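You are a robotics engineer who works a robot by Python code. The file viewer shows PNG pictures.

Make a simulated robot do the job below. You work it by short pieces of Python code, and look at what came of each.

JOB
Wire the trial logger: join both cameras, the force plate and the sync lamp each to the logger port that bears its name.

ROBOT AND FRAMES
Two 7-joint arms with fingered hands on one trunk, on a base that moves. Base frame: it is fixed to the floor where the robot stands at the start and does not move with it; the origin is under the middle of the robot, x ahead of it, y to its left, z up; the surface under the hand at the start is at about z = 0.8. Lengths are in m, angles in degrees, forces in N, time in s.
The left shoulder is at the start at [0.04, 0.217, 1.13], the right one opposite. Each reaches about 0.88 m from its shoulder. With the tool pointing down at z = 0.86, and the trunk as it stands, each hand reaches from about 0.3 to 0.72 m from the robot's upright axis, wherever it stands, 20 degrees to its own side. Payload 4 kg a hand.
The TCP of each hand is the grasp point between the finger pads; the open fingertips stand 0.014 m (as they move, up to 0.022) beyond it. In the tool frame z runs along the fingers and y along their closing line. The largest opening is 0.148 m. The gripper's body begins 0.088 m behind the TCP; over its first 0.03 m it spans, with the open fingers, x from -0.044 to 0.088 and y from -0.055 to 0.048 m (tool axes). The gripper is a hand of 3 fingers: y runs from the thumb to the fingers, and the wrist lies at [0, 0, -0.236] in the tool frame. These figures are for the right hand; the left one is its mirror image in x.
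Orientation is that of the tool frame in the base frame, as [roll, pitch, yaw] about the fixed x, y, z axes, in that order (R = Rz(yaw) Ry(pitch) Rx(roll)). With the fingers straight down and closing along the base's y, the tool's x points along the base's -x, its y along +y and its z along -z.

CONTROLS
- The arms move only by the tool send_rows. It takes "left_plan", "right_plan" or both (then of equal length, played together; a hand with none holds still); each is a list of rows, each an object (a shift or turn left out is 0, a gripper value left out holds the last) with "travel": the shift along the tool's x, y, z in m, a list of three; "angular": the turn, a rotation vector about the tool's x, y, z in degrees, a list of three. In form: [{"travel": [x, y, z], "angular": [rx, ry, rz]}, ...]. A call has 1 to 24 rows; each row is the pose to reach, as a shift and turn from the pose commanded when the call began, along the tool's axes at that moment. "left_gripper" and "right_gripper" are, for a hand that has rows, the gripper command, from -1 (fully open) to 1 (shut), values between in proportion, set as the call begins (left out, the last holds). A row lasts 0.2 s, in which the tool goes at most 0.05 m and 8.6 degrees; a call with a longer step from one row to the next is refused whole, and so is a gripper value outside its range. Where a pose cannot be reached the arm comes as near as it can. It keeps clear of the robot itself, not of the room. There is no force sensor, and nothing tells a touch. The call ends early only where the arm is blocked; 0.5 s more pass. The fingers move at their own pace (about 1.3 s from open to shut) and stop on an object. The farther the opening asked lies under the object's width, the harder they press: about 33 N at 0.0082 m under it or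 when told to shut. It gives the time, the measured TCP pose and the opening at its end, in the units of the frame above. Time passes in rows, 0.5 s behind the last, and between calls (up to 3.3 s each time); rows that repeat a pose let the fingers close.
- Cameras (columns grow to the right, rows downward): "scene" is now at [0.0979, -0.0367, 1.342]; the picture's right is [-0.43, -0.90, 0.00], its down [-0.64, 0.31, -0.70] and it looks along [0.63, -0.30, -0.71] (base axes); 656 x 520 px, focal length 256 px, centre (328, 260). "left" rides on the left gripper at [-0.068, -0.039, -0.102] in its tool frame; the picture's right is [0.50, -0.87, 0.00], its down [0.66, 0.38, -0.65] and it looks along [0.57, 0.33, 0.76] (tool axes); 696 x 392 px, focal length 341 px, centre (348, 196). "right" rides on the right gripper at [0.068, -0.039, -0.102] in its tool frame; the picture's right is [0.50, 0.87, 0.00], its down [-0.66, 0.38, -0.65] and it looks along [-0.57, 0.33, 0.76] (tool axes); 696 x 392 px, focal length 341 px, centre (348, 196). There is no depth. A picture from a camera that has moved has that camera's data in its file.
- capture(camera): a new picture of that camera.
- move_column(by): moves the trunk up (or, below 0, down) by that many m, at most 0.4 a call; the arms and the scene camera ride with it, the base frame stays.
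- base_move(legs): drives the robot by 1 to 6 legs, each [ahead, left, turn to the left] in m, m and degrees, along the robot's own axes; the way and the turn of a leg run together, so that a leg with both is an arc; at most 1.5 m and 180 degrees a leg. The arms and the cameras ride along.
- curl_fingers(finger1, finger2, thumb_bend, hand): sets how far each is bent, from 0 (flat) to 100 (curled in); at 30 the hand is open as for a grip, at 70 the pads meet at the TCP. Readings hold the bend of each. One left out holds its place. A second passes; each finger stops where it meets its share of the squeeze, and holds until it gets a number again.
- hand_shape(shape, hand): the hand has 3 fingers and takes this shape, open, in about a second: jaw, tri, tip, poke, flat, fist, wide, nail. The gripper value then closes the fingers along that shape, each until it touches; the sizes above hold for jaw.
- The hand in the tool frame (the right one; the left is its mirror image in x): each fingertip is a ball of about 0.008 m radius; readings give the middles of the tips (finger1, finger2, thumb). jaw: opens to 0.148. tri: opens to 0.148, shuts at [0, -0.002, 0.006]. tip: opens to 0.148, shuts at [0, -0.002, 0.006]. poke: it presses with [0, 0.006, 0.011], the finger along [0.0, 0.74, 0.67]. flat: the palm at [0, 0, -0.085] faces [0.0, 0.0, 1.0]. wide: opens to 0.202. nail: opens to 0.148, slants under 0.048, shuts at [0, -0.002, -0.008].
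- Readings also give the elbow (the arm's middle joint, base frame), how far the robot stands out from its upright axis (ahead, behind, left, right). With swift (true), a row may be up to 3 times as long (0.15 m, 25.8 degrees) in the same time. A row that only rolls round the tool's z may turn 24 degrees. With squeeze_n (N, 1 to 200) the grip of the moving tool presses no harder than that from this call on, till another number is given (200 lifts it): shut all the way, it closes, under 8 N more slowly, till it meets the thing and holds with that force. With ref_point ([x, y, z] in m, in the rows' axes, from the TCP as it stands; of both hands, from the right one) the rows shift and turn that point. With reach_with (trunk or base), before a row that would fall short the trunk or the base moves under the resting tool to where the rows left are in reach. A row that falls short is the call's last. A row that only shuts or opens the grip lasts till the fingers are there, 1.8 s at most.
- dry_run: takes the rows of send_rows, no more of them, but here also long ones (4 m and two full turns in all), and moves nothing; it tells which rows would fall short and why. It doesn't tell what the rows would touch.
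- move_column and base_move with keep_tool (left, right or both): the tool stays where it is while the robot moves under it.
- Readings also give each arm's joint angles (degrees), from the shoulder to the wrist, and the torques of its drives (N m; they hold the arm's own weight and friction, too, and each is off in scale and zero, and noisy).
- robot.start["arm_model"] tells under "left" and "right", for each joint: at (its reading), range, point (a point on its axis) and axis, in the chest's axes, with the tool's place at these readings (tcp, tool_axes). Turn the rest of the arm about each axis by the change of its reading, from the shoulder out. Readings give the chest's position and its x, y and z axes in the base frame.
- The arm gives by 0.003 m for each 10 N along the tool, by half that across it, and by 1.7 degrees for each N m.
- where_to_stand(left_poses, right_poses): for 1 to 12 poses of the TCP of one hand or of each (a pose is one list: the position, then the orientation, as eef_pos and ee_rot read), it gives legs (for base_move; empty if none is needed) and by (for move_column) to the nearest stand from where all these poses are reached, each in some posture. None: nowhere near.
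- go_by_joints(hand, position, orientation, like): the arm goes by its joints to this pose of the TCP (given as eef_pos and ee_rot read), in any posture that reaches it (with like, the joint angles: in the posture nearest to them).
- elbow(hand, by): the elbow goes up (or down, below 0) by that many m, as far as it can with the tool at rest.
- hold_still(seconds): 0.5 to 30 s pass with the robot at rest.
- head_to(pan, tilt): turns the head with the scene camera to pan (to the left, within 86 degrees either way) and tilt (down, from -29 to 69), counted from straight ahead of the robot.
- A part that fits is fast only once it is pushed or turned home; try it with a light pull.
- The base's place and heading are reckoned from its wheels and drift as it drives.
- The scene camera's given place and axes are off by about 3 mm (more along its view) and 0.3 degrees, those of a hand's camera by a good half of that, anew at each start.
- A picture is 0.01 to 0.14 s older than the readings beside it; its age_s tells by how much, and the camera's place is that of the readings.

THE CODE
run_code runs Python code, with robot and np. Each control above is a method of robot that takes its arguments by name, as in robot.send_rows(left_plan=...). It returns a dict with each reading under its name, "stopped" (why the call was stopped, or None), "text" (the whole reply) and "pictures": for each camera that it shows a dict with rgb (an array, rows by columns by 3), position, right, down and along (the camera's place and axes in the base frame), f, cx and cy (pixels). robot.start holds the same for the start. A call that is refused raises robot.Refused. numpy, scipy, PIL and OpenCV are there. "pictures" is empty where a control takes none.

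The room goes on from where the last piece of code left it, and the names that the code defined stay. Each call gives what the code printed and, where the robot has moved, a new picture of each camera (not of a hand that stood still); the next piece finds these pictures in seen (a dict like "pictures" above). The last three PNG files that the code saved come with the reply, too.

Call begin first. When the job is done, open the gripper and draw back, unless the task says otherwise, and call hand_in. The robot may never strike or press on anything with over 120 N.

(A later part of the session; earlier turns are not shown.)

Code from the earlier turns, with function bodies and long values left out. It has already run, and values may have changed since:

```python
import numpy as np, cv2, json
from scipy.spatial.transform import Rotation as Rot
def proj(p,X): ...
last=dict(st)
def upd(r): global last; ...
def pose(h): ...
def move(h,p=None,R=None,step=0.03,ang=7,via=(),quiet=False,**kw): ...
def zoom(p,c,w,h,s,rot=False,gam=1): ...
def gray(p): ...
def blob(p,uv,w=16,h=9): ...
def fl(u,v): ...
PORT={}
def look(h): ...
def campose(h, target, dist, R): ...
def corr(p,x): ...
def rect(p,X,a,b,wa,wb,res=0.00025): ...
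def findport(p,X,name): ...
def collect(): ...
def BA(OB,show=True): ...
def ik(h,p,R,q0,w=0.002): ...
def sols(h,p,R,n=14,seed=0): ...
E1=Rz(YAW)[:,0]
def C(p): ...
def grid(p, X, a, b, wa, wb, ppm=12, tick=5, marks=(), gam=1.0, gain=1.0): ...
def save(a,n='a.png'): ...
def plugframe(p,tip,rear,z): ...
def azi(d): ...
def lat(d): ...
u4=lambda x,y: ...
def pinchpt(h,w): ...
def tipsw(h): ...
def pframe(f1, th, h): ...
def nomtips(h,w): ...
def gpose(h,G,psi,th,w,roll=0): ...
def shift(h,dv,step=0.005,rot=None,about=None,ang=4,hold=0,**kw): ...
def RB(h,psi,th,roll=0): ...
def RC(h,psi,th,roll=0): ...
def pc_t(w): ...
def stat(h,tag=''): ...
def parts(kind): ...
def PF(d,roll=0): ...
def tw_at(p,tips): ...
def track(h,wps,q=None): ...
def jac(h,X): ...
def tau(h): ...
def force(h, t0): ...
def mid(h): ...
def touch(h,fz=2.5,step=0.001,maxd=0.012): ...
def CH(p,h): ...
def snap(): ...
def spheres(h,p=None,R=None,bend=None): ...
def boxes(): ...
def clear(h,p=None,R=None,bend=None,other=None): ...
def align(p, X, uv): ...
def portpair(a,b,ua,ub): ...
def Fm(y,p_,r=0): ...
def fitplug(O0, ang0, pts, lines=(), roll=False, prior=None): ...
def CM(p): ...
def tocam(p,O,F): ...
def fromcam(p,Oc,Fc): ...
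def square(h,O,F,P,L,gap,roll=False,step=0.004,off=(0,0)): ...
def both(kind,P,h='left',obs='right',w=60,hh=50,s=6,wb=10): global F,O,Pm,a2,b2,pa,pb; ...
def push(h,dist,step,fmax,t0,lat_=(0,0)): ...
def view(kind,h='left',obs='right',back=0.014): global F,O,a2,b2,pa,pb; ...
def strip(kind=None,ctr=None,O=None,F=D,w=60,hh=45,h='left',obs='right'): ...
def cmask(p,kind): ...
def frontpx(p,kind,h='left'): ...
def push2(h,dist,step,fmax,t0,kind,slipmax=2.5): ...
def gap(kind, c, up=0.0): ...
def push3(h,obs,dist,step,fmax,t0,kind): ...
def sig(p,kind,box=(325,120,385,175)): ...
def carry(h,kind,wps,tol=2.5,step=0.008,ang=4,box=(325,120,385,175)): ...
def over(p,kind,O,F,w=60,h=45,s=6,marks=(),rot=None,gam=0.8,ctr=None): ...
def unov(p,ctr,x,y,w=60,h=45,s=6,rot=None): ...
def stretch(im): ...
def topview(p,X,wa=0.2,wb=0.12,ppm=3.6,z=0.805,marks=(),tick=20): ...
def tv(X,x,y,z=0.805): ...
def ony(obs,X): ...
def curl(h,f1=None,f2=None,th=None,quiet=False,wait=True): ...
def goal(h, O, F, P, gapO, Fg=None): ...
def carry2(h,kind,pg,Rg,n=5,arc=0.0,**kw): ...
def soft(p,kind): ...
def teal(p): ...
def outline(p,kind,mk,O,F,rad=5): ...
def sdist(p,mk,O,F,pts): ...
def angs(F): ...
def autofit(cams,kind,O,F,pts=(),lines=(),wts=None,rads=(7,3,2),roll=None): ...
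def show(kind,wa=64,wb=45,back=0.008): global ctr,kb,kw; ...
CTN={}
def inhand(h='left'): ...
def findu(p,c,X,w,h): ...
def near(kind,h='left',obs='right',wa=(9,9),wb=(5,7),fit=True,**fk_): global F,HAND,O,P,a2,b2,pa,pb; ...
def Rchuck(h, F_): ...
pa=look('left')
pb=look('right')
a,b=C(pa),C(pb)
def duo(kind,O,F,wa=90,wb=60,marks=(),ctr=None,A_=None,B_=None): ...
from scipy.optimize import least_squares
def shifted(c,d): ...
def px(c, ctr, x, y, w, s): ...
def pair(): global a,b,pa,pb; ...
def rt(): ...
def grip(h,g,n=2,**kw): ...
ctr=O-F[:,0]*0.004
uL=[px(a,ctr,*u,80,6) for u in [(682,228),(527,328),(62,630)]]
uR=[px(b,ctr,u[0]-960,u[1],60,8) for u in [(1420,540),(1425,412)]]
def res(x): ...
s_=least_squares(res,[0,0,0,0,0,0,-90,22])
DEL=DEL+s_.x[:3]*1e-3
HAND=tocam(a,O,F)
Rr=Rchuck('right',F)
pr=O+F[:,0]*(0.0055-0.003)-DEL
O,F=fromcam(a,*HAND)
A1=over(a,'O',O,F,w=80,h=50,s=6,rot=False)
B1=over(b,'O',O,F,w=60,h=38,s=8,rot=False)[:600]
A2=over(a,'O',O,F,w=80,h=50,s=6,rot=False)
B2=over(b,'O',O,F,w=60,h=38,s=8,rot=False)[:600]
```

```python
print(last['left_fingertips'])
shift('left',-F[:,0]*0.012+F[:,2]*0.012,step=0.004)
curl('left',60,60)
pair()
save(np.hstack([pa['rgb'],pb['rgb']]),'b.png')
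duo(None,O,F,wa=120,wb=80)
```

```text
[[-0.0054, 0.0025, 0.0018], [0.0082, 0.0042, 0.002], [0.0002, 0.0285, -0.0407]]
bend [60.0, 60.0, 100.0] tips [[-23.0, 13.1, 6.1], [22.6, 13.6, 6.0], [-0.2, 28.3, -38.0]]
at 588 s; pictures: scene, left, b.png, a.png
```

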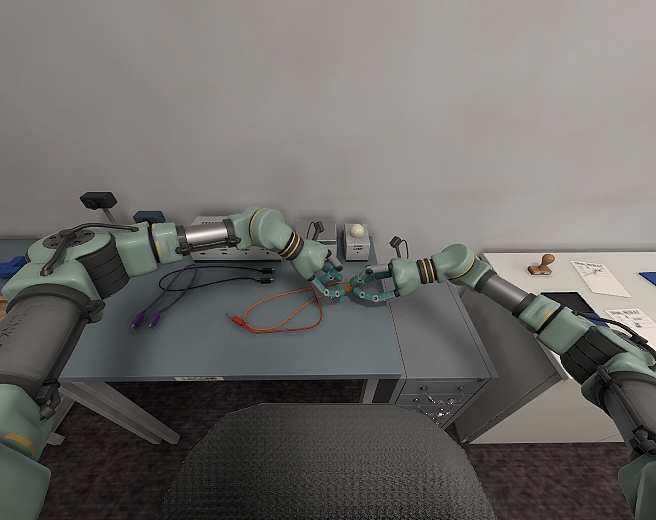

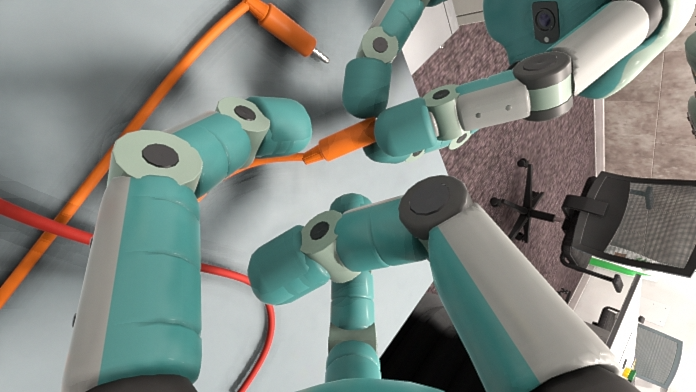

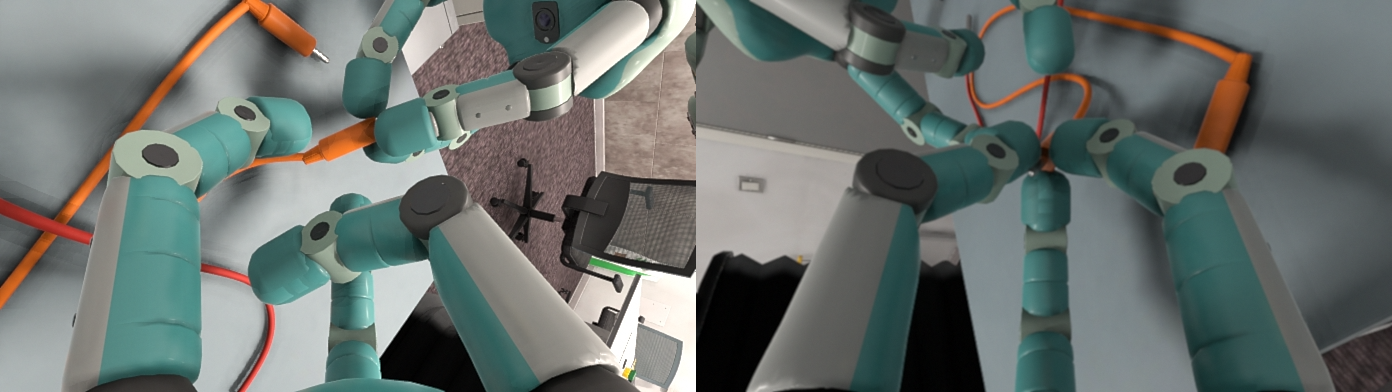

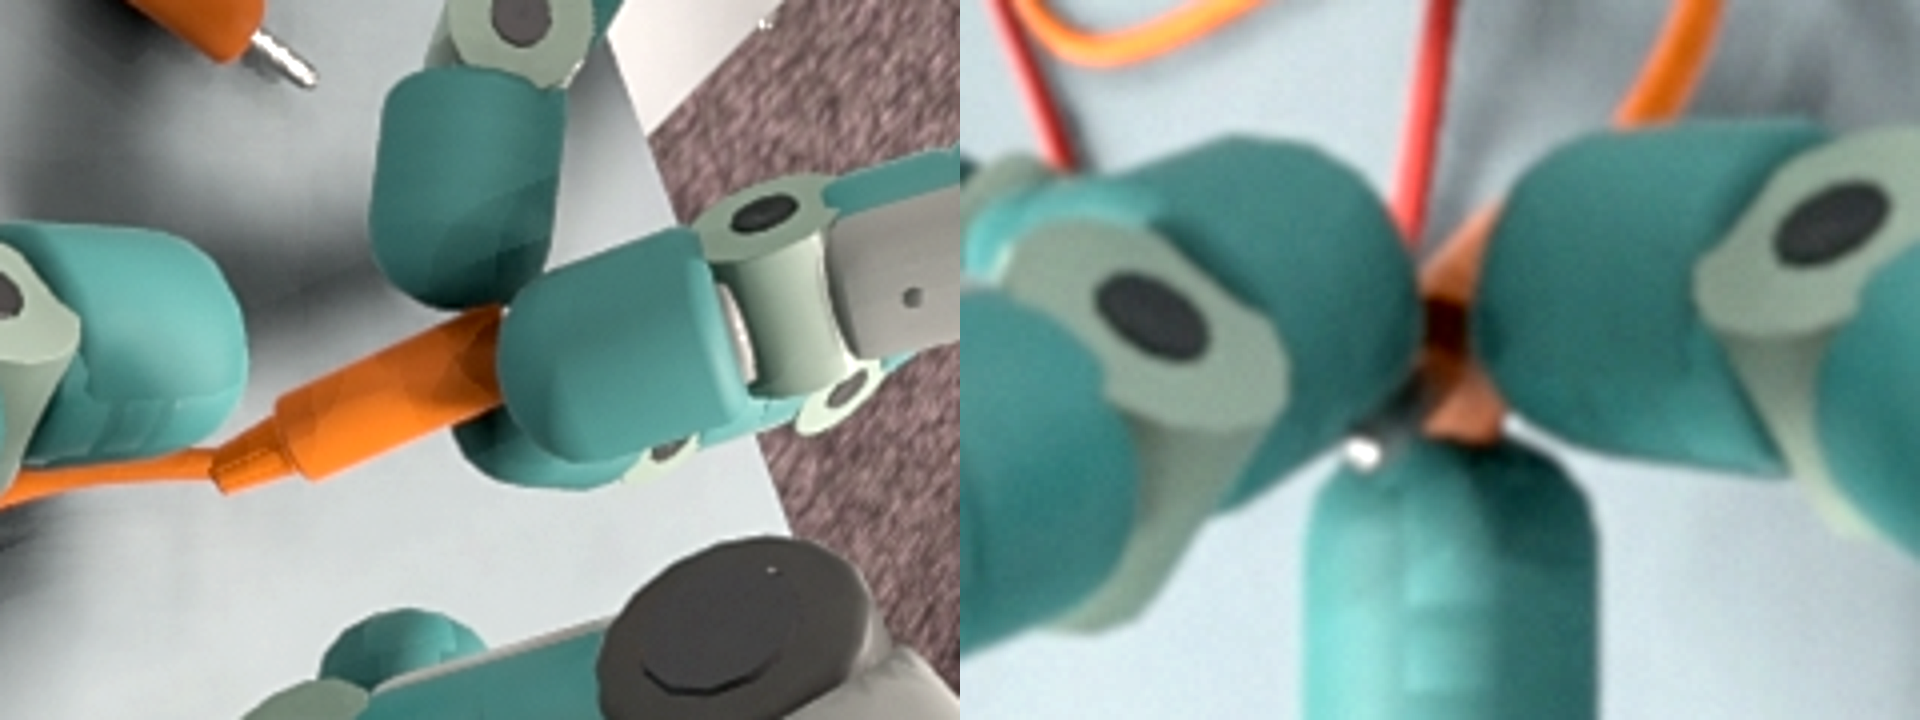

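```python
ctr=O-F[:,0]*0.004
uL=[px(a,ctr,*u,120,4) for u in [(215,470),(296,438),(490,348)]];uR=[px(b,ctr,u[0]-960,u[1],80,6) for u in [(1362,452),(1440,378)]]
def ld(c,O_,e,u):
    A=proj(c,O_);B=proj(c,O_+e*0.01);n=(B-A)/np.linalg.norm(B-A);return n[0]*(u[1]-A[1])-n[1]*(u[0]-A[0])
def res(x):
    d=x[:3]*1e-3;O_=O+x[3:6]*1e-3;e=Fm(x[6],x[7])[:,0];bb=shifted(b,d)
    return np.concatenate([proj(a,O_-e*0.038)-uL[0],proj(a,O_-e*0.028)-uL[1],[ld(a,O_,e,uL[2])],proj(bb,O_+e*0.013)-uR[0],0.5*(proj(bb,O_)-uR[1]),x[:3]*1.0])
s_=least_squares(res,[0,0,0,0,0,0,-90,42]);print(np.round(s_.x,1),np.round(s_.fun,1))
O4=O+s_.x[3:6]*1e-3;F4=Fm(*s_.x[6:8]);b4=shifted(b,s_.x[:3]*1e-3)
O4,F4=autofit([a],'O',O4,F4,pts=[(b4,*uR[0],(0.013,0,0))],rads=(3,2))
print(np.round((tipsw('right')+DEL-O4)@F4*1e3,1))
duo('O',O4,F4,wa=120,wb=80,B_=b4,marks=list(tipsw('right')+DEL))
```

```text
[ -0.4   0.    0.3   0.5  -0.    1.3 -89.8  43. ] [ 0.6  0.2 -0.8 -0.3  0.1  0.   0.1 -0.5  0.  -0.4  0.   0.3]
n [97] med [0.33] shift [-1.7  0.5 -2.3] yaw,pitch,roll [-86.   49.8   0. ]
[[-3.  11.  -3.3]
 [-4.7 -8.9 -2. ]
 [ 3.9  1.1 11.6]]
at 588 s; pictures: a.png
```

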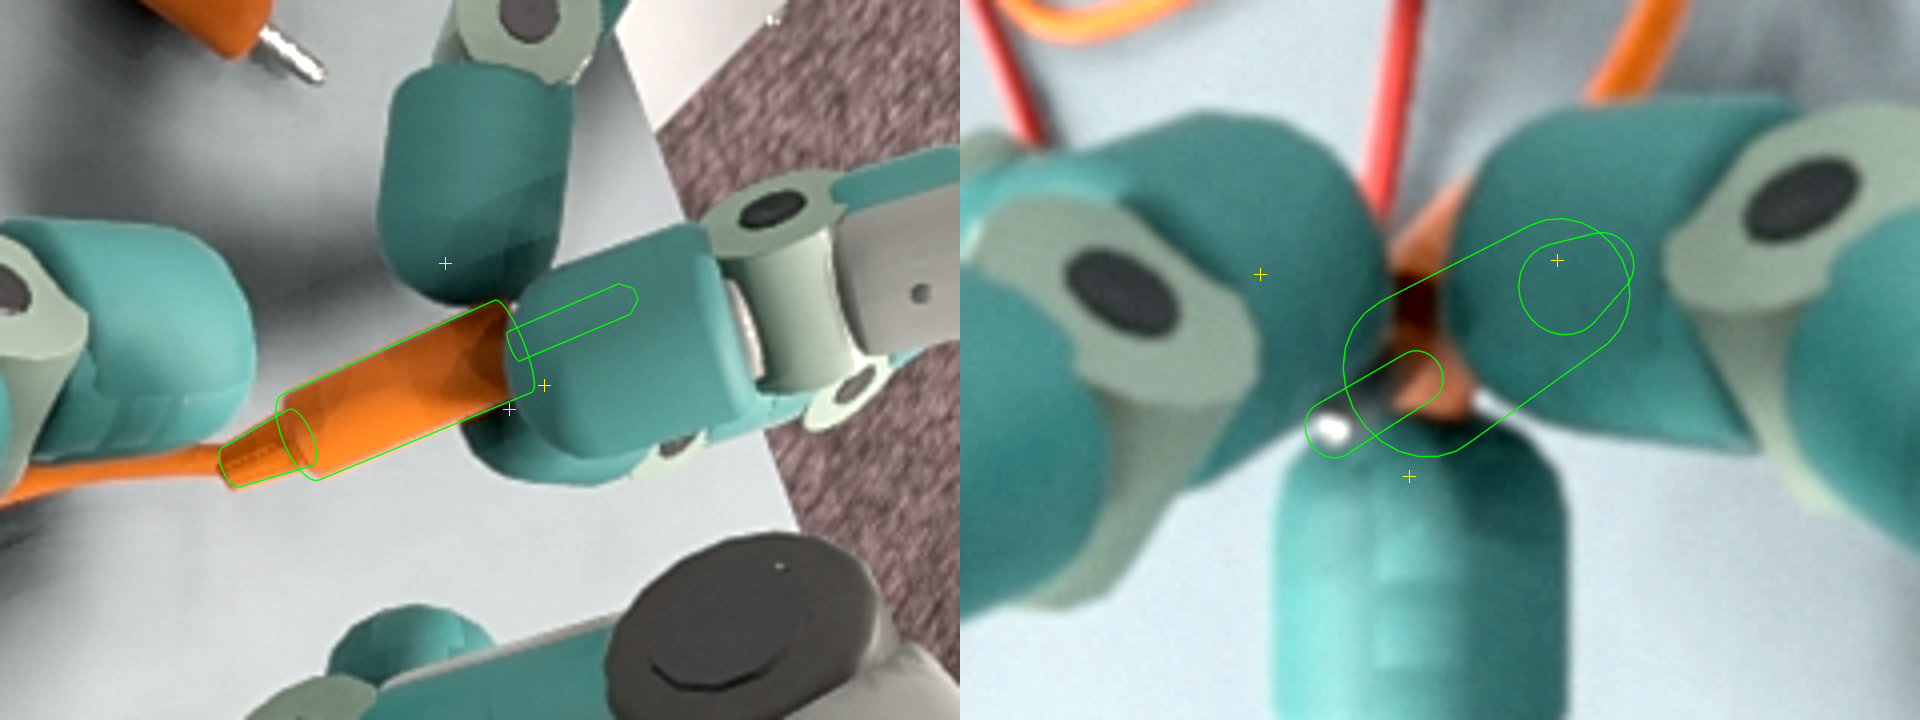

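```python
O5=O+s_.x[3:6]*1e-3;F5=Fm(*s_.x[6:8]);O,F=O5,F5
cl=np.array([0.0,0.005,0.005])
for th in (45,50,55,60):
    R=RC('left',0,th);p=PORT['SL']-E1*(0.019+0.006)-R@cl
    print(th,clear('left',p,R,bend=(69,69,100)));track('left',[('ins',p,R)])
for th in (10,15,20):
    R=RC('left',-90,th);p=O-F[:,0]*0.020-R@cl
    print(th,clear('left',p,R,bend=(62,62,100)));track('left',[('grip',p,R)])
```

```text
45 {'desk': 28, 'SL': 16, 'other': -12}
ins [  92.   -8. -118.   69. -148.   73.   78.] err 0.0 margin 15 elbow [ 0.3937 -0.3198  1.1249] wrist [ 0.4696 -0.5645  1.0136]
50 {'desk': 28, 'SL': 16, 'other': -21}
ins [  93.   -8. -121.   72. -155.   74.   85.] err 0.0 margin 9 elbow [ 0.393  -0.3221  1.1251] wrist [ 0.4552 -0.5632  0.9984]
55 {'desk': 28, 'SL': 16, 'other': -29}
ins [  93.   -9. -124.   75. -161.   76.   91.] err 0.0 margin 3 elbow [ 0.3914 -0.3269  1.124 ] wrist [ 0.4421 -0.562   0.982 ]
60 {'desk': 27, 'SL': 16, 'other': -35}
ins [  95.  -12. -132.   76. -164.   76.  101.] err 0.0 margin 0 elbow [ 0.385  -0.3441  1.1346] wrist [ 0.4305 -0.561   0.9645]
10 {'desk': 31, 'bulb': 84, 'other': -18}
grip [  91.    5.  -99.   72. -107.   86.  -49.] err 0.0 margin 28 elbow [ 0.4092 -0.2419  1.1233] wrist [ 0.5222 -0.4942  1.0835]
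15 {'desk': 30, 'bulb': 86, 'other': -16}
grip [  89.    9.  -97.   75. -106.   81.  -48.] err 0.0 margin 32 elbow [ 0.4103 -0.2211  1.115 ] wrist [ 0.524  -0.4737  1.0794]
20 {'desk': 30, 'bulb': 87, 'other': -11}
grip [  87.   12.  -95.   77. -104.   77.  -48.] err 0.0 margin 35 elbow [ 0.41   -0.2014  1.1049] wrist [ 0.5258 -0.4537  1.0735]
at 588 s; pictures: none, as the robot has not moved
```

```python
p0,R0_=pose('right');Q=Rot.from_rotvec(F[:,1]*np.radians(22)).as_matrix()
On=O+np.array([0,0,0.018]);Fn=Q@F;print(angs(Fn))
prn=On-DEL+Q@(p0-(O-DEL));Rrn=Q@R0_
track('right',[('r',prn,Rrn)]);print(clear('right',prn,Rrn))
Sr=spheres('right',prn,Rrn);Sr[:,:3]+=DEL
Rl=RC('left',-90,60)
for nm,G in [('off',On-Fn[:,0]*0.035+Fn[:,2]*0.025),('grip',On-Fn[:,0]*0.020)]:
    p=G-Rl@cl;print(nm,clear('left',p,Rl,bend=(63,63,100),other=Sr));track('left',[(nm,p,Rl)])
```

```text
[-89.8357  20.9876   0.    ]
r [  39.   30.  -38.   69.  -67.   82. -113.] err 0.0 margin 53 elbow [ 0.2085 -0.828   0.8878] wrist [ 0.4837 -0.7854  0.8655]
{'desk': 8, 'SL': 87, 'other': 19}
off {'desk': 70, 'FP': 94, 'other': 22}
off [ 68.  31. -73.  86. -81.  57. -69.] err 0.0 margin 54 elbow [ 0.3659 -0.0803  1.0065] wrist [ 0.5395 -0.299   1.0127]
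grip {'desk': 52, 'FP': 89, 'other': -1}
grip [ 66.  27. -74.  84. -81.  55. -69.] err 0.0 margin 50 elbow [ 0.3692 -0.099   0.9969] wrist [ 0.5375 -0.3219  0.9948]
at 588 s; pictures: none, as the robot has not moved
```

```python
OR=tocam(C(pb),O-DEL,F)   # plug in the right camera's frame
G=On-Fn[:,0]*0.035+Fn[:,2]*0.025
shift('left',[0,0.005,0.02],step=0.008)
move('left',G-Rl@cl,Rl,step=0.01,ang=4)
move('right',prn,Rrn,step=0.003,ang=2)
pair();O,F=fromcam(b,*OR);print(O,angs(F))
duo('O',O,F,wa=120,wb=80)
```

```text
left at [ 0.5213 -0.5009  0.8963] err mm [-0.   1.3  1.4] deg [-0.  -0.1  0. ] q [74.3, 32.5, -84.3, 87.4, -68.8, 48.9, -70.8]
right at [ 0.5165 -0.5537  0.8754] err mm [ 0.7 -1.6  0.6] deg [ 0.1  0.  -0. ] q [43.6, 34.4, -50.6, 70.2, -53.3, 75.4, -116.8]
[ 0.5179 -0.5468  0.8781] [-89.8464  20.8694  -0.1848]
at 594 s; pictures: scene, right, left, a.png
```

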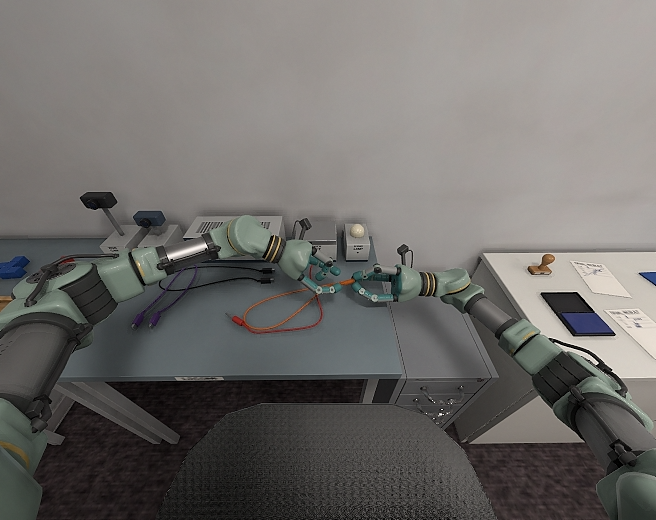

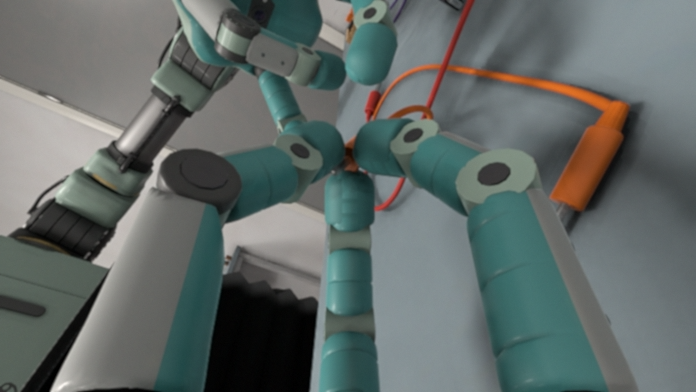

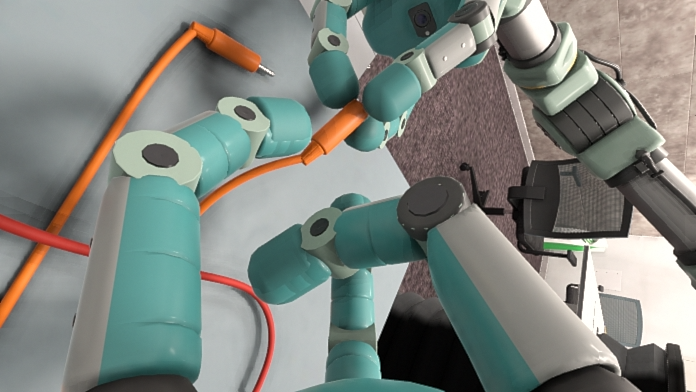

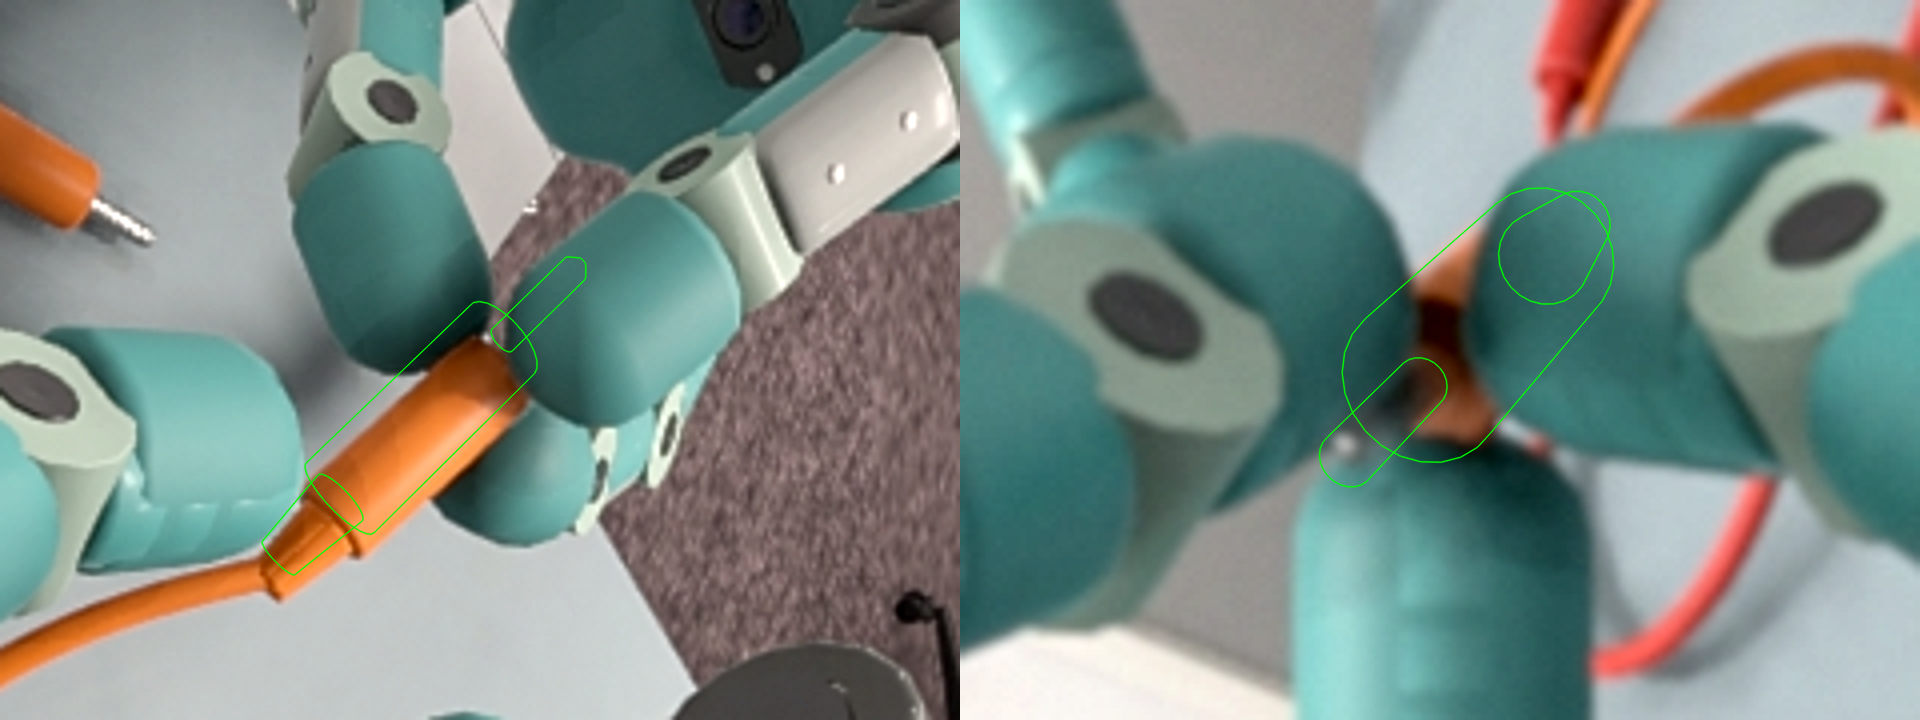

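```python
ctr=O-F[:,0]*0.004
u=px(a,ctr,323,530,120,4);X=O-F[:,0]*0.028
d=(u-proj(a,X))*np.dot(X-a['position'],a['along'])/a['f'];dd=d[0]*np.array(a['right'])+d[1]*np.array(a['down']);print(np.round(dd*1e3,1))
DEL=DEL+dd;O=O+dd
curl('left',62,62)
cl=np.mean(last['left_fingertips'][:2],0);print(cl)
ccl=np.array([0,0.0055,0.005])   # middle of the tips when closed on the plug
G=O-F[:,0]*0.023
move('left',G-Rl@ccl,Rl,step=0.004,via=[(G-F[:,0]*0.006+F[:,2]*0.008-Rl@ccl,Rl)])
pair();O,F=fromcam(b,*OR);print(np.round((tipsw('left')[:2]-O)@F*1e3,1))
duo('O',O,F,wa=96,wb=96,marks=list(tipsw('right')+DEL)+list(tipsw('left')),ctr=O-F[:,0]*0.015)
```

```text
[-1.1  3.7 -1.4]
bend [62.0, 62.0, 99.0] tips [[-19.9, 11.9, 5.7], [20.4, 10.8, 5.7], [-0.2, 28.3, -38.0]]
[0.0003 0.0114 0.0057]
left at [ 0.5174 -0.5211  0.8759] err mm [-1.3 -1.   0.2] deg [-0.  0.  0.] q [72.5, 29.7, -84.9, 85.6, -69.7, 46.8, -70.4]
[[-26.6  18.7  -4.4]
 [-25.8 -21.6  -3.8]]
at 599 s; pictures: scene, left, a.png
```

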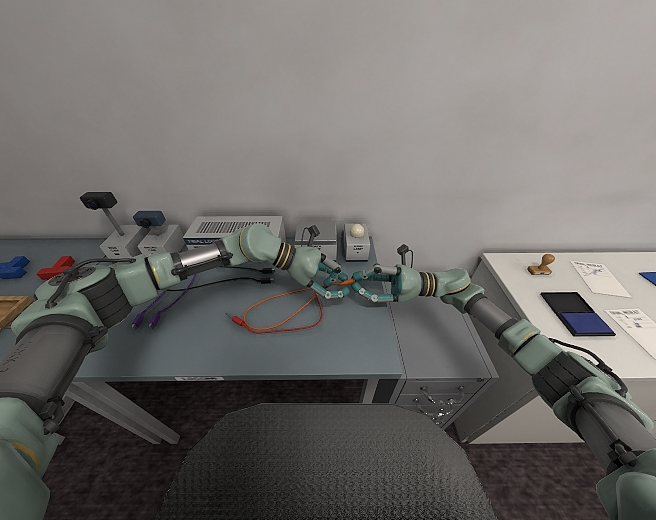

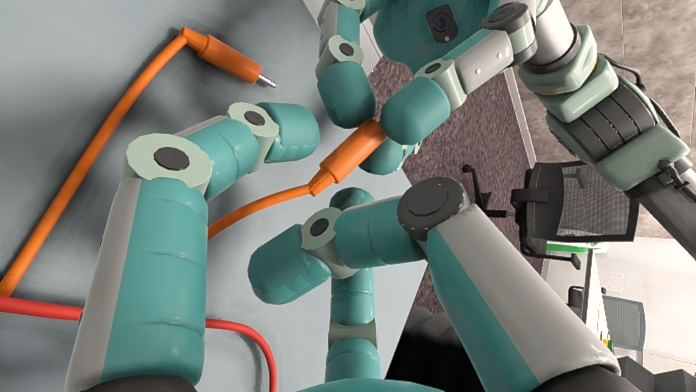

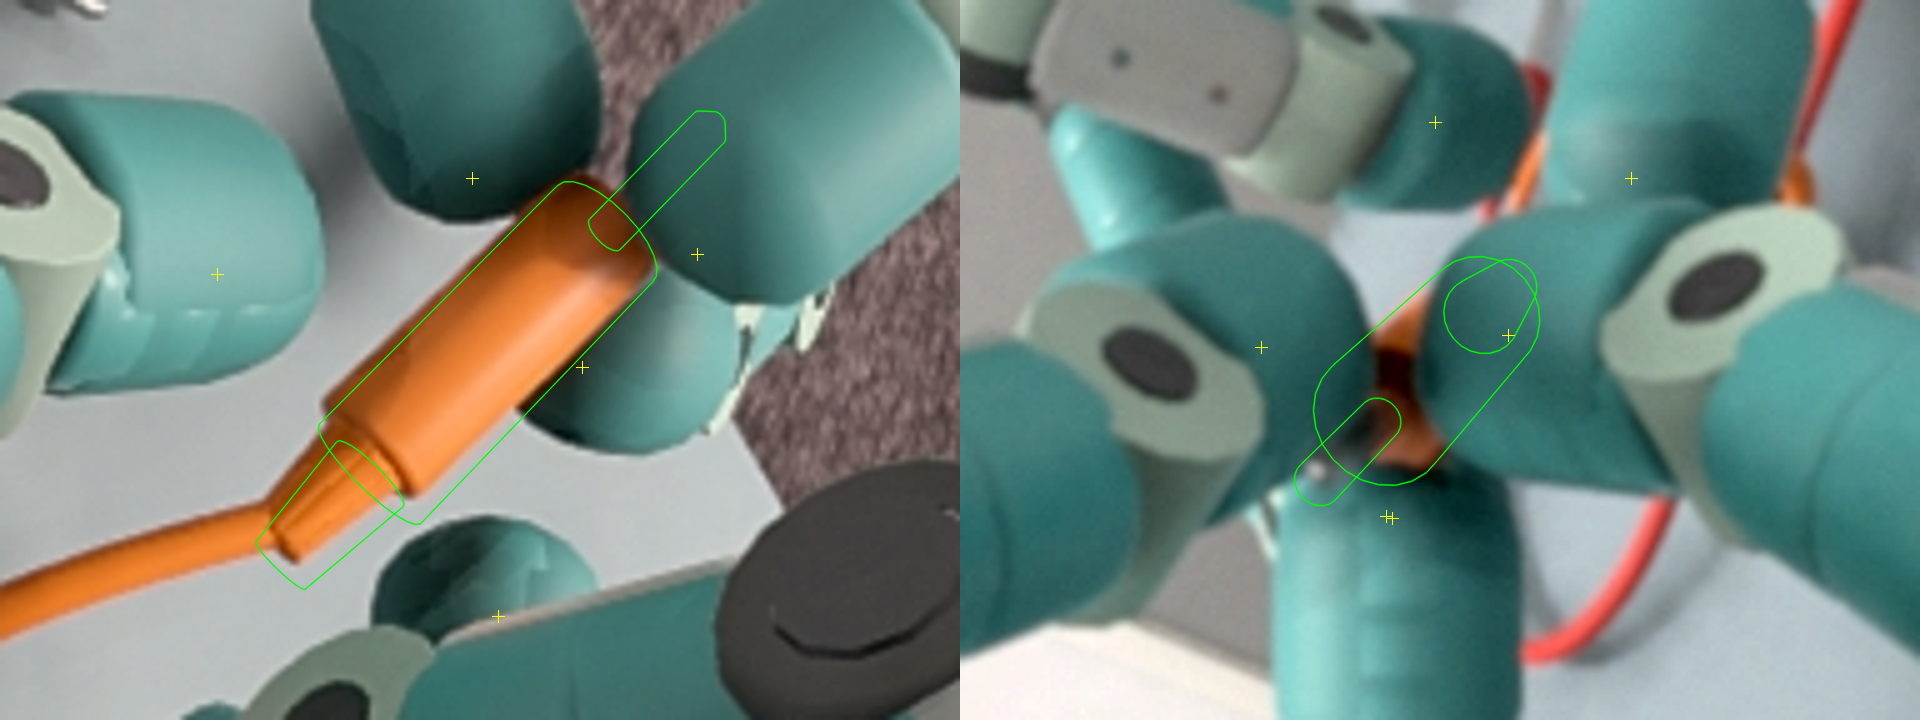

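```python
ctr=O-F[:,0]*0.015
uL=[px(a,ctr,*u,96,5) for u in [(282,535),(368,450),(585,235)]];uR=[px(b,ctr,u[0]-960,u[1],96,5) for u in [(1318,470),(1400,415),(1668,178),(1461,112)]]
TL=tipsw('left');pl,Rl_=pose('left')
kk=int(np.argmin([np.linalg.norm(proj(b,t)-uR[2]) for t in TL[:2]]))
def res(x):
    d=x[:3]*1e-3;O_=O+x[3:6]*1e-3;e=Fm(x[6],x[7])[:,0];bb=shifted(b,d)
    return np.concatenate([proj(a,O_-e*0.038)-uL[0],proj(a,O_-e*0.028)-uL[1],[ld(a,O_,e,uL[2])],proj(bb,O_+e*0.013)-uR[0],0.5*(proj(bb,O_)-uR[1]),0.7*(proj(bb,TL[kk])-uR[2])*[1,0],0.4*(proj(bb,TL[2])-uR[3]),x[:3]*0.1,(x[3:6]-x[:3])*0.7])
s_=least_squares(res,[0,0,0,0,0,0,-90,21]);print(np.round(s_.x,1),np.round(s_.fun,1))
O6=O+s_.x[3:6]*1e-3;F6=Fm(*s_.x[6:8]);b6=shifted(b,s_.x[:3]*1e-3)
print(np.round((TL[:2]-O6)@F6*1e3,1))
O7,F7=autofit([a],'O',O6,F6,rads=(3,2));print(np.round((TL[:2]-O7)@F7*1e3,1))
duo('O',O6,F6,wa=96,wb=96,B_=b6,marks=list(tipsw('right')+DEL+s_.x[:3]*1e-3)+list(tipsw('left')),ctr=O-F[:,0]*0.015)
```

```text
[ -0.4  -0.1   2.4   0.8  -1.4   1.6 -88.5  27.2] [-0.7 -0.1  0.6 -0.5 -1.6  0.9 -0.6 -0.3  0.4 -1.5  0.  -0.4  1.3 -0.  -0.   0.2  0.8 -0.9 -0.6]
[[-28.4  18.3  -2.5]
 [-28.4 -22.   -1.4]]
n [91] med [0.21] shift [-0.8  0.  -0.7] yaw,pitch,roll [-84.8  33.5   0. ]
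[[-27.   20.6   0.5]
 [-29.1 -19.6   3. ]]
at 599 s; pictures: a.png
```

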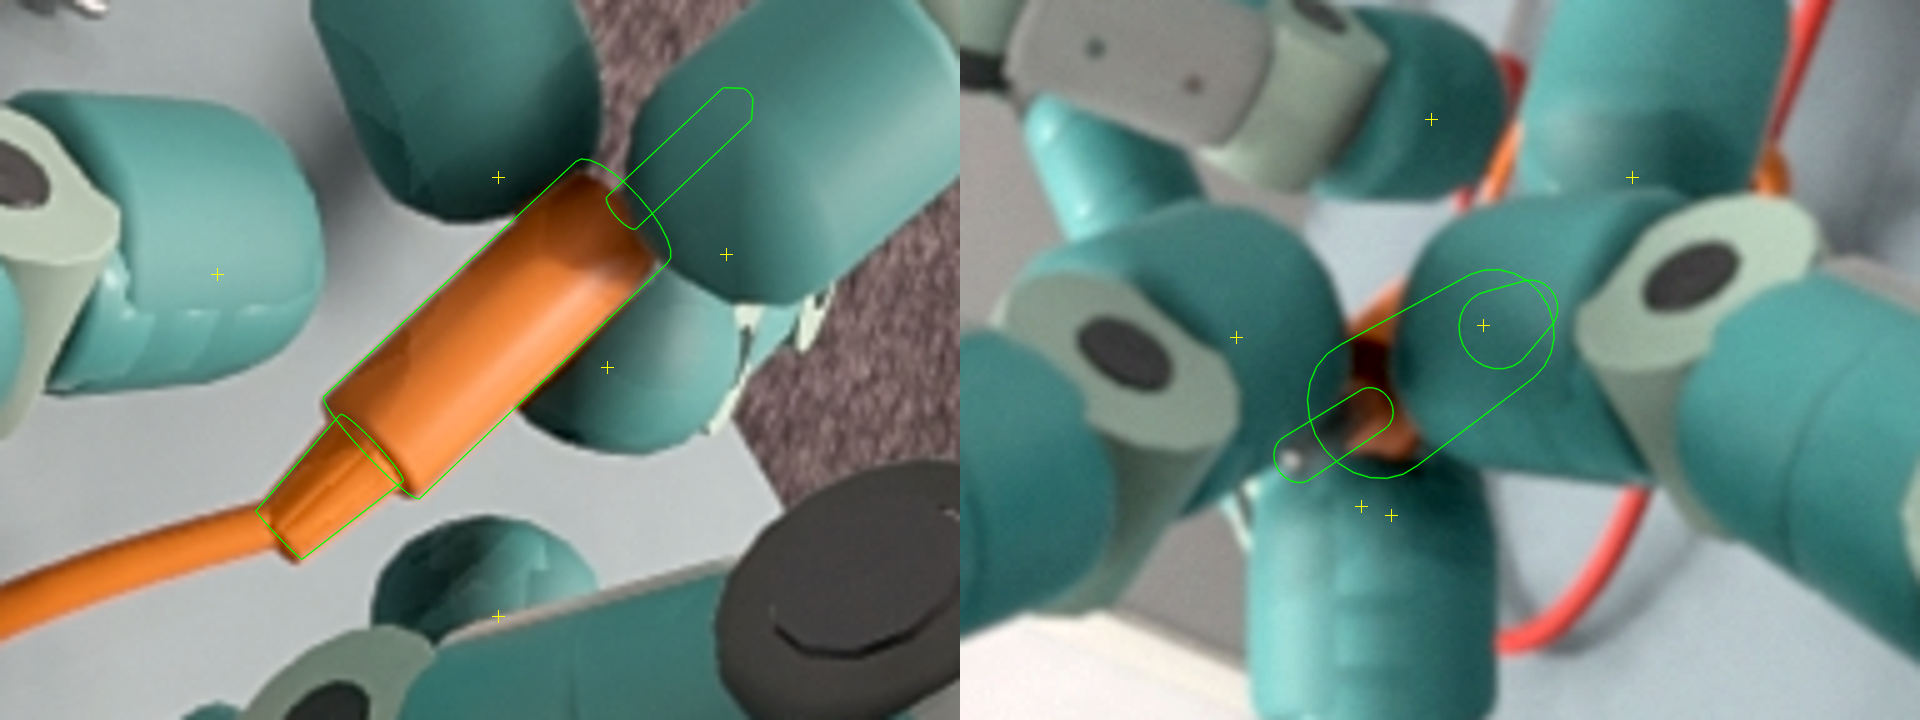

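```python
DEL=DEL+s_.x[:3]*1e-3*0.6
O=(O6+O7)/2;F=Fm(-87.5,27);HAND=tocam(a,O,F)
def mc(h='left'):   # closed-pinch middle, from the camera's pose
    c=C(look(h));return np.array(c['position']),c
CC=lambda h,c: fromcam(c,*tocam(CTN[h],ccl,np.eye(3)))[0]
print(np.round((CC('left',a)-O)@F*1e3,1))
dv=O-F[:,0]*0.0215-F[:,2]*0.0005-CC('left',a);print(np.round(dv@F*1e3,1))
shift('left',dv,step=0.002,squeeze_n=5)
def LP(w=70,h=55,s=7,Oc=None):
    global pa,a
    pa=look('left');a=C(pa)
    return over(a,'O',O,F,w=w,h=h,s=s,rot=False,marks=[CC('left',a)],ctr=CC('left',a))
curl('left',65,65);A1=LP()
curl('left',67,67);A2=LP()
save(np.hstack([A1,A2]))
```

```text
[-23.4  -1.    1.8]
[ 1.9  1.  -2.3]
bend [65.0, 65.0, 100.0] tips [[-15.2, 8.7, 6.6], [14.9, 9.8, 5.4], [0.6, 27.5, -39.0]]
bend [66.0, 67.0, 100.0] tips [[-13.3, 9.1, 7.3], [11.2, 7.1, 6.1], [0.2, 26.5, -38.6]]
at 604 s; pictures: scene, a.png
```

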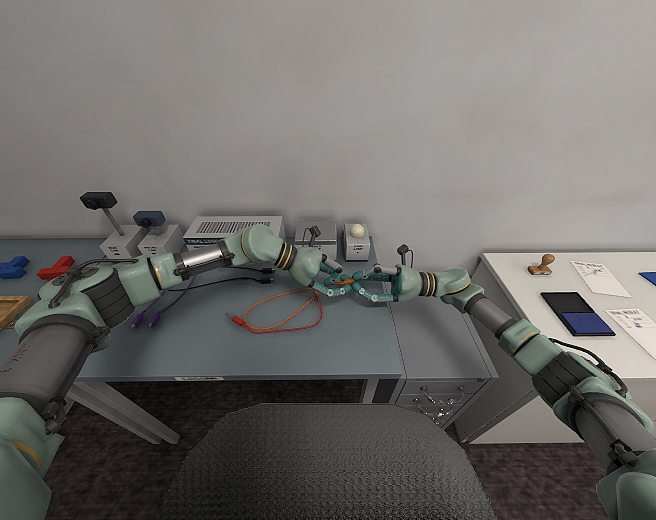

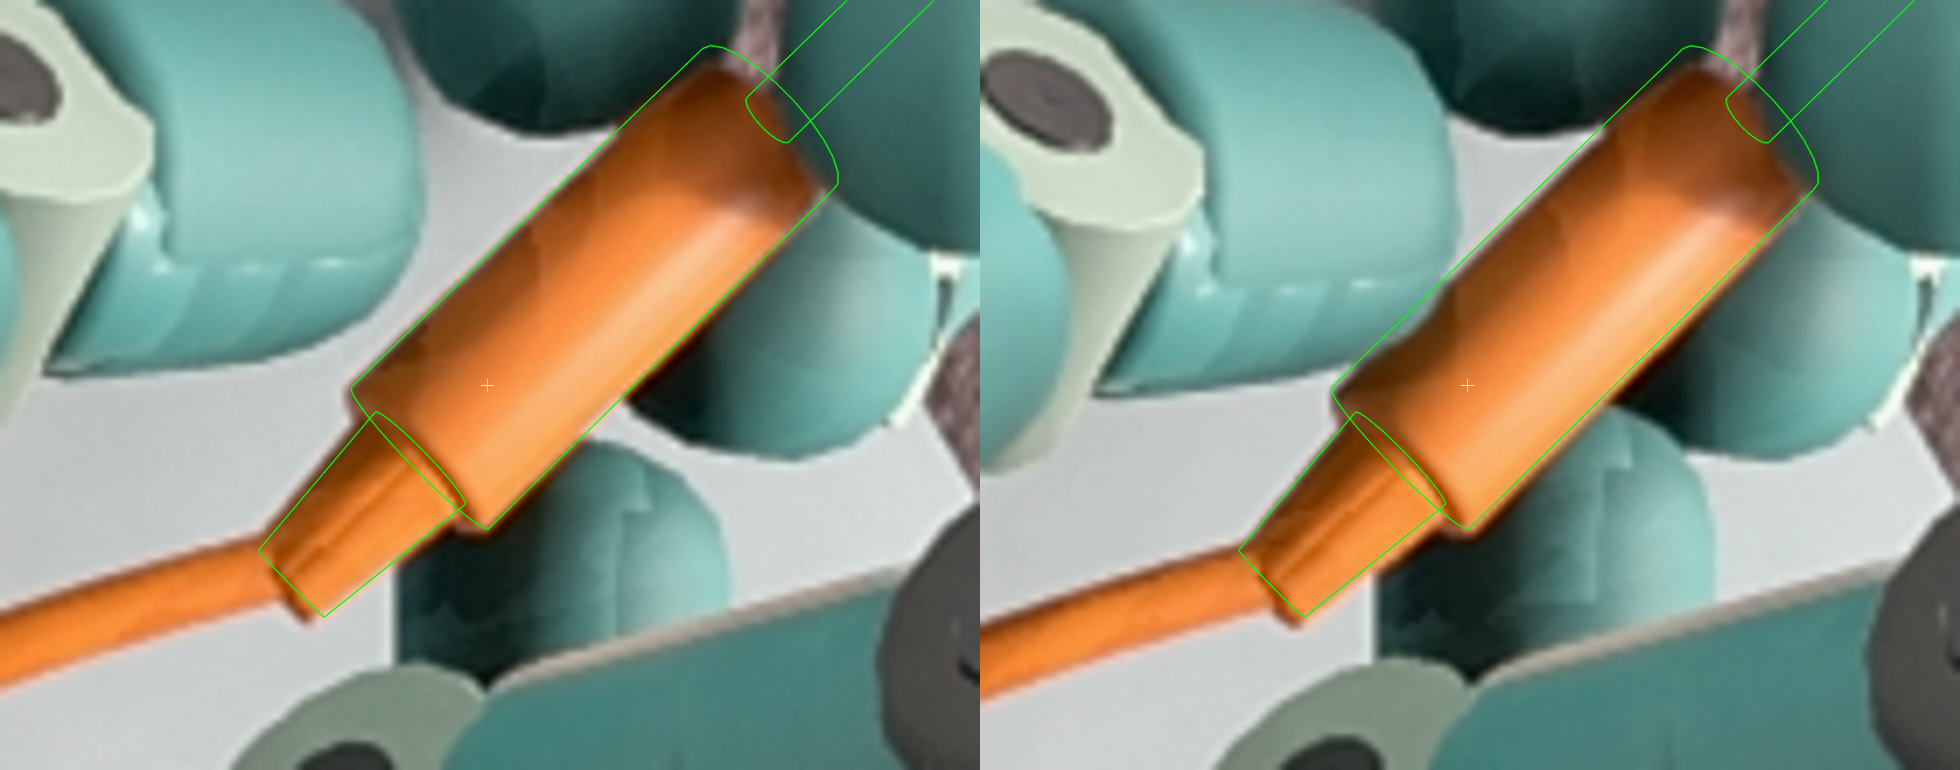

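```python
curl('left',68,68);A1=LP()
curl('left',70,70);A2=LP()
save(np.hstack([A1,A2]))
```

```text
bend [67.0, 68.0, 100.0] tips [[-11.8, 6.2, 6.3], [10.7, 5.7, 5.2], [0.7, 26.7, -41.0]]
bend [66.0, 67.0, 100.0] tips [[-10.5, 6.6, 7.9], [11.8, 5.8, 8.2], [0.3, 25.7, -42.4]]
at 609 s; pictures: scene, a.png
```

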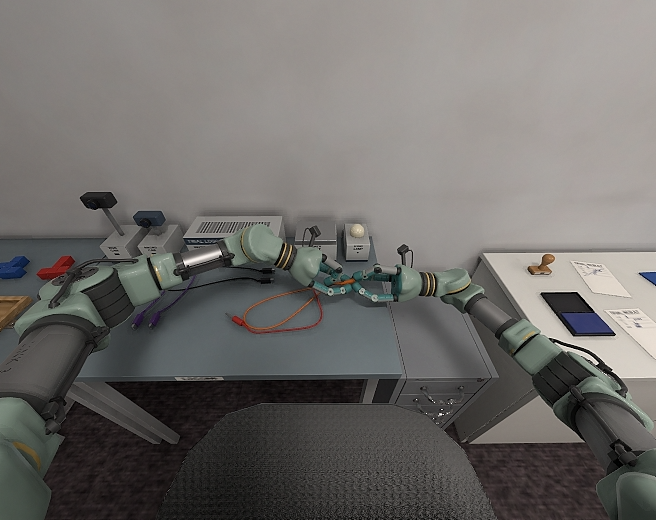

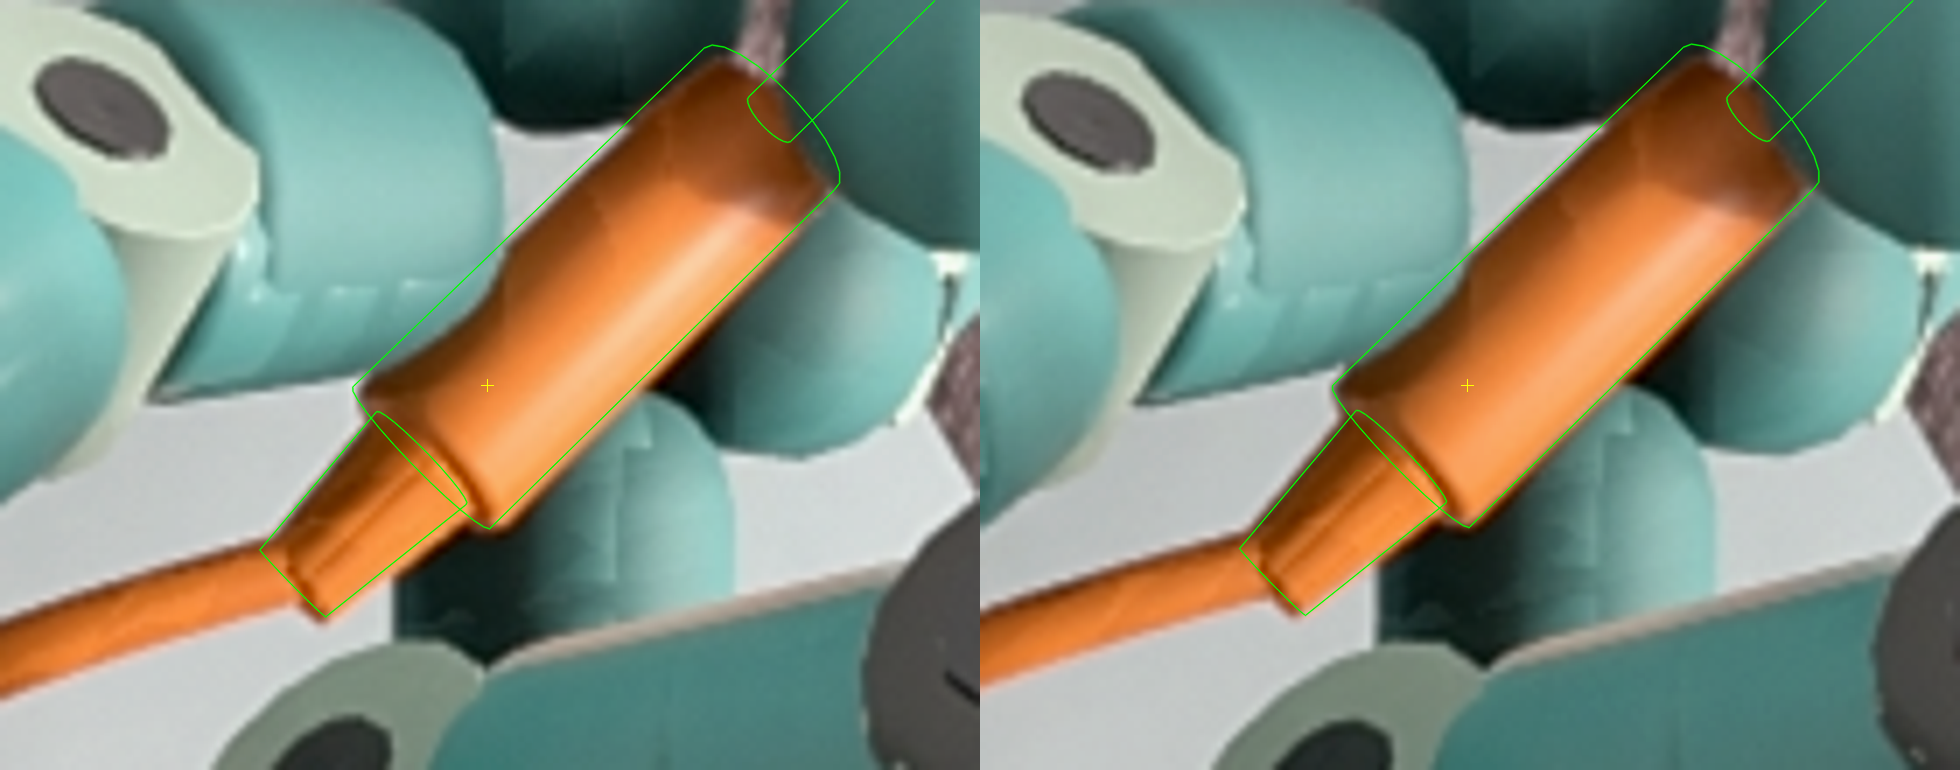

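```python
def sq(h,n): 
    r=upd(robot.send_rows(**{h+'_plan':[{'travel':[0,0,0],'angular':[0,0,0]}]},squeeze_n=n));return r
sq('left',10);curl('left',76,76);A1=LP()
sq('left',16);curl('left',76,76);A2=LP()
save(np.hstack([A1,A2]))
```

```text
bend [71.0, 71.0, 100.0] tips [[-5.6, 2.9, 4.0], [5.8, 3.2, 4.8], [0.2, 25.8, -43.4]]
bend [73.0, 73.0, 100.0] tips [[-3.5, -0.1, 0.9], [5.1, -0.2, 1.7], [0.4, 27.8, -40.0]]
at 616 s; pictures: scene, a.png
```

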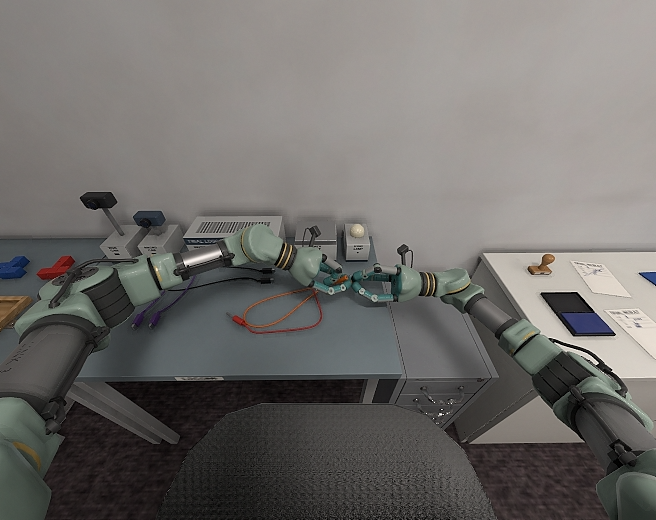

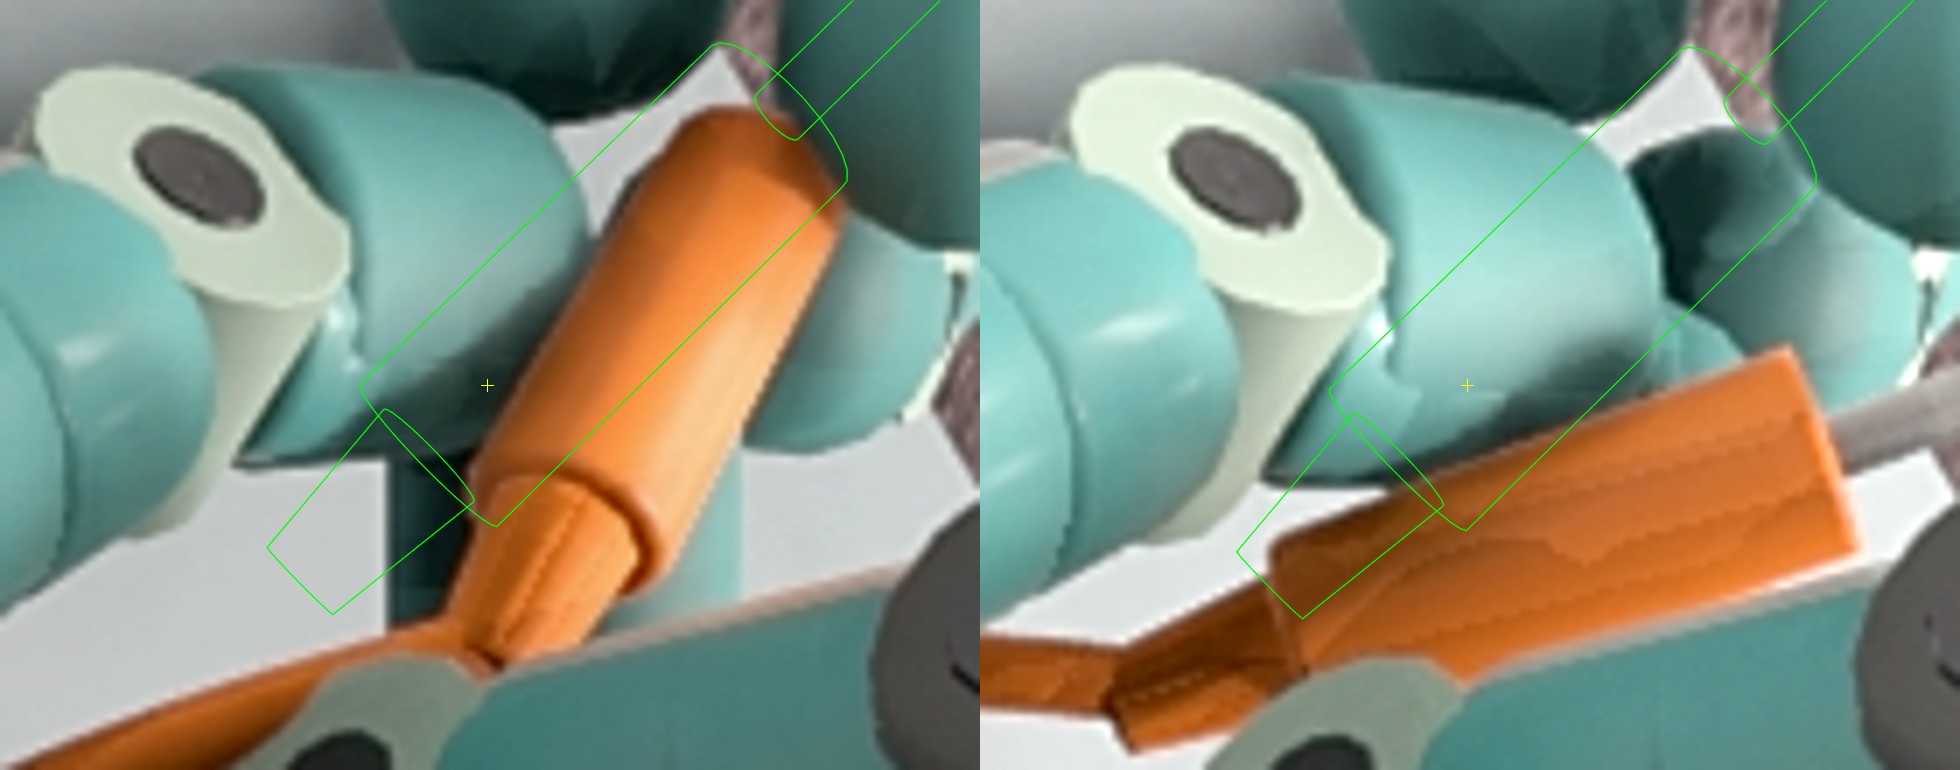

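```python
pair();print(last['left_fingertips'],last['right_fingertips'])
save(np.hstack([pa['rgb'],pb['rgb']]),'b.png')
duo(None,O,F,wa=120,wb=120,ctr=mid('left'))
```

```text
[[-0.0035, -0.0001, 0.0009], [0.0051, -0.0002, 0.0017], [-0.0002, 0.0268, -0.0433]] [[0.0106, 0.0067, 0.0057], [-0.0101, 0.0053, 0.0063], [0.0003, -0.0122, 0.0073]]
at 617 s; pictures: scene, b.png, a.png
```

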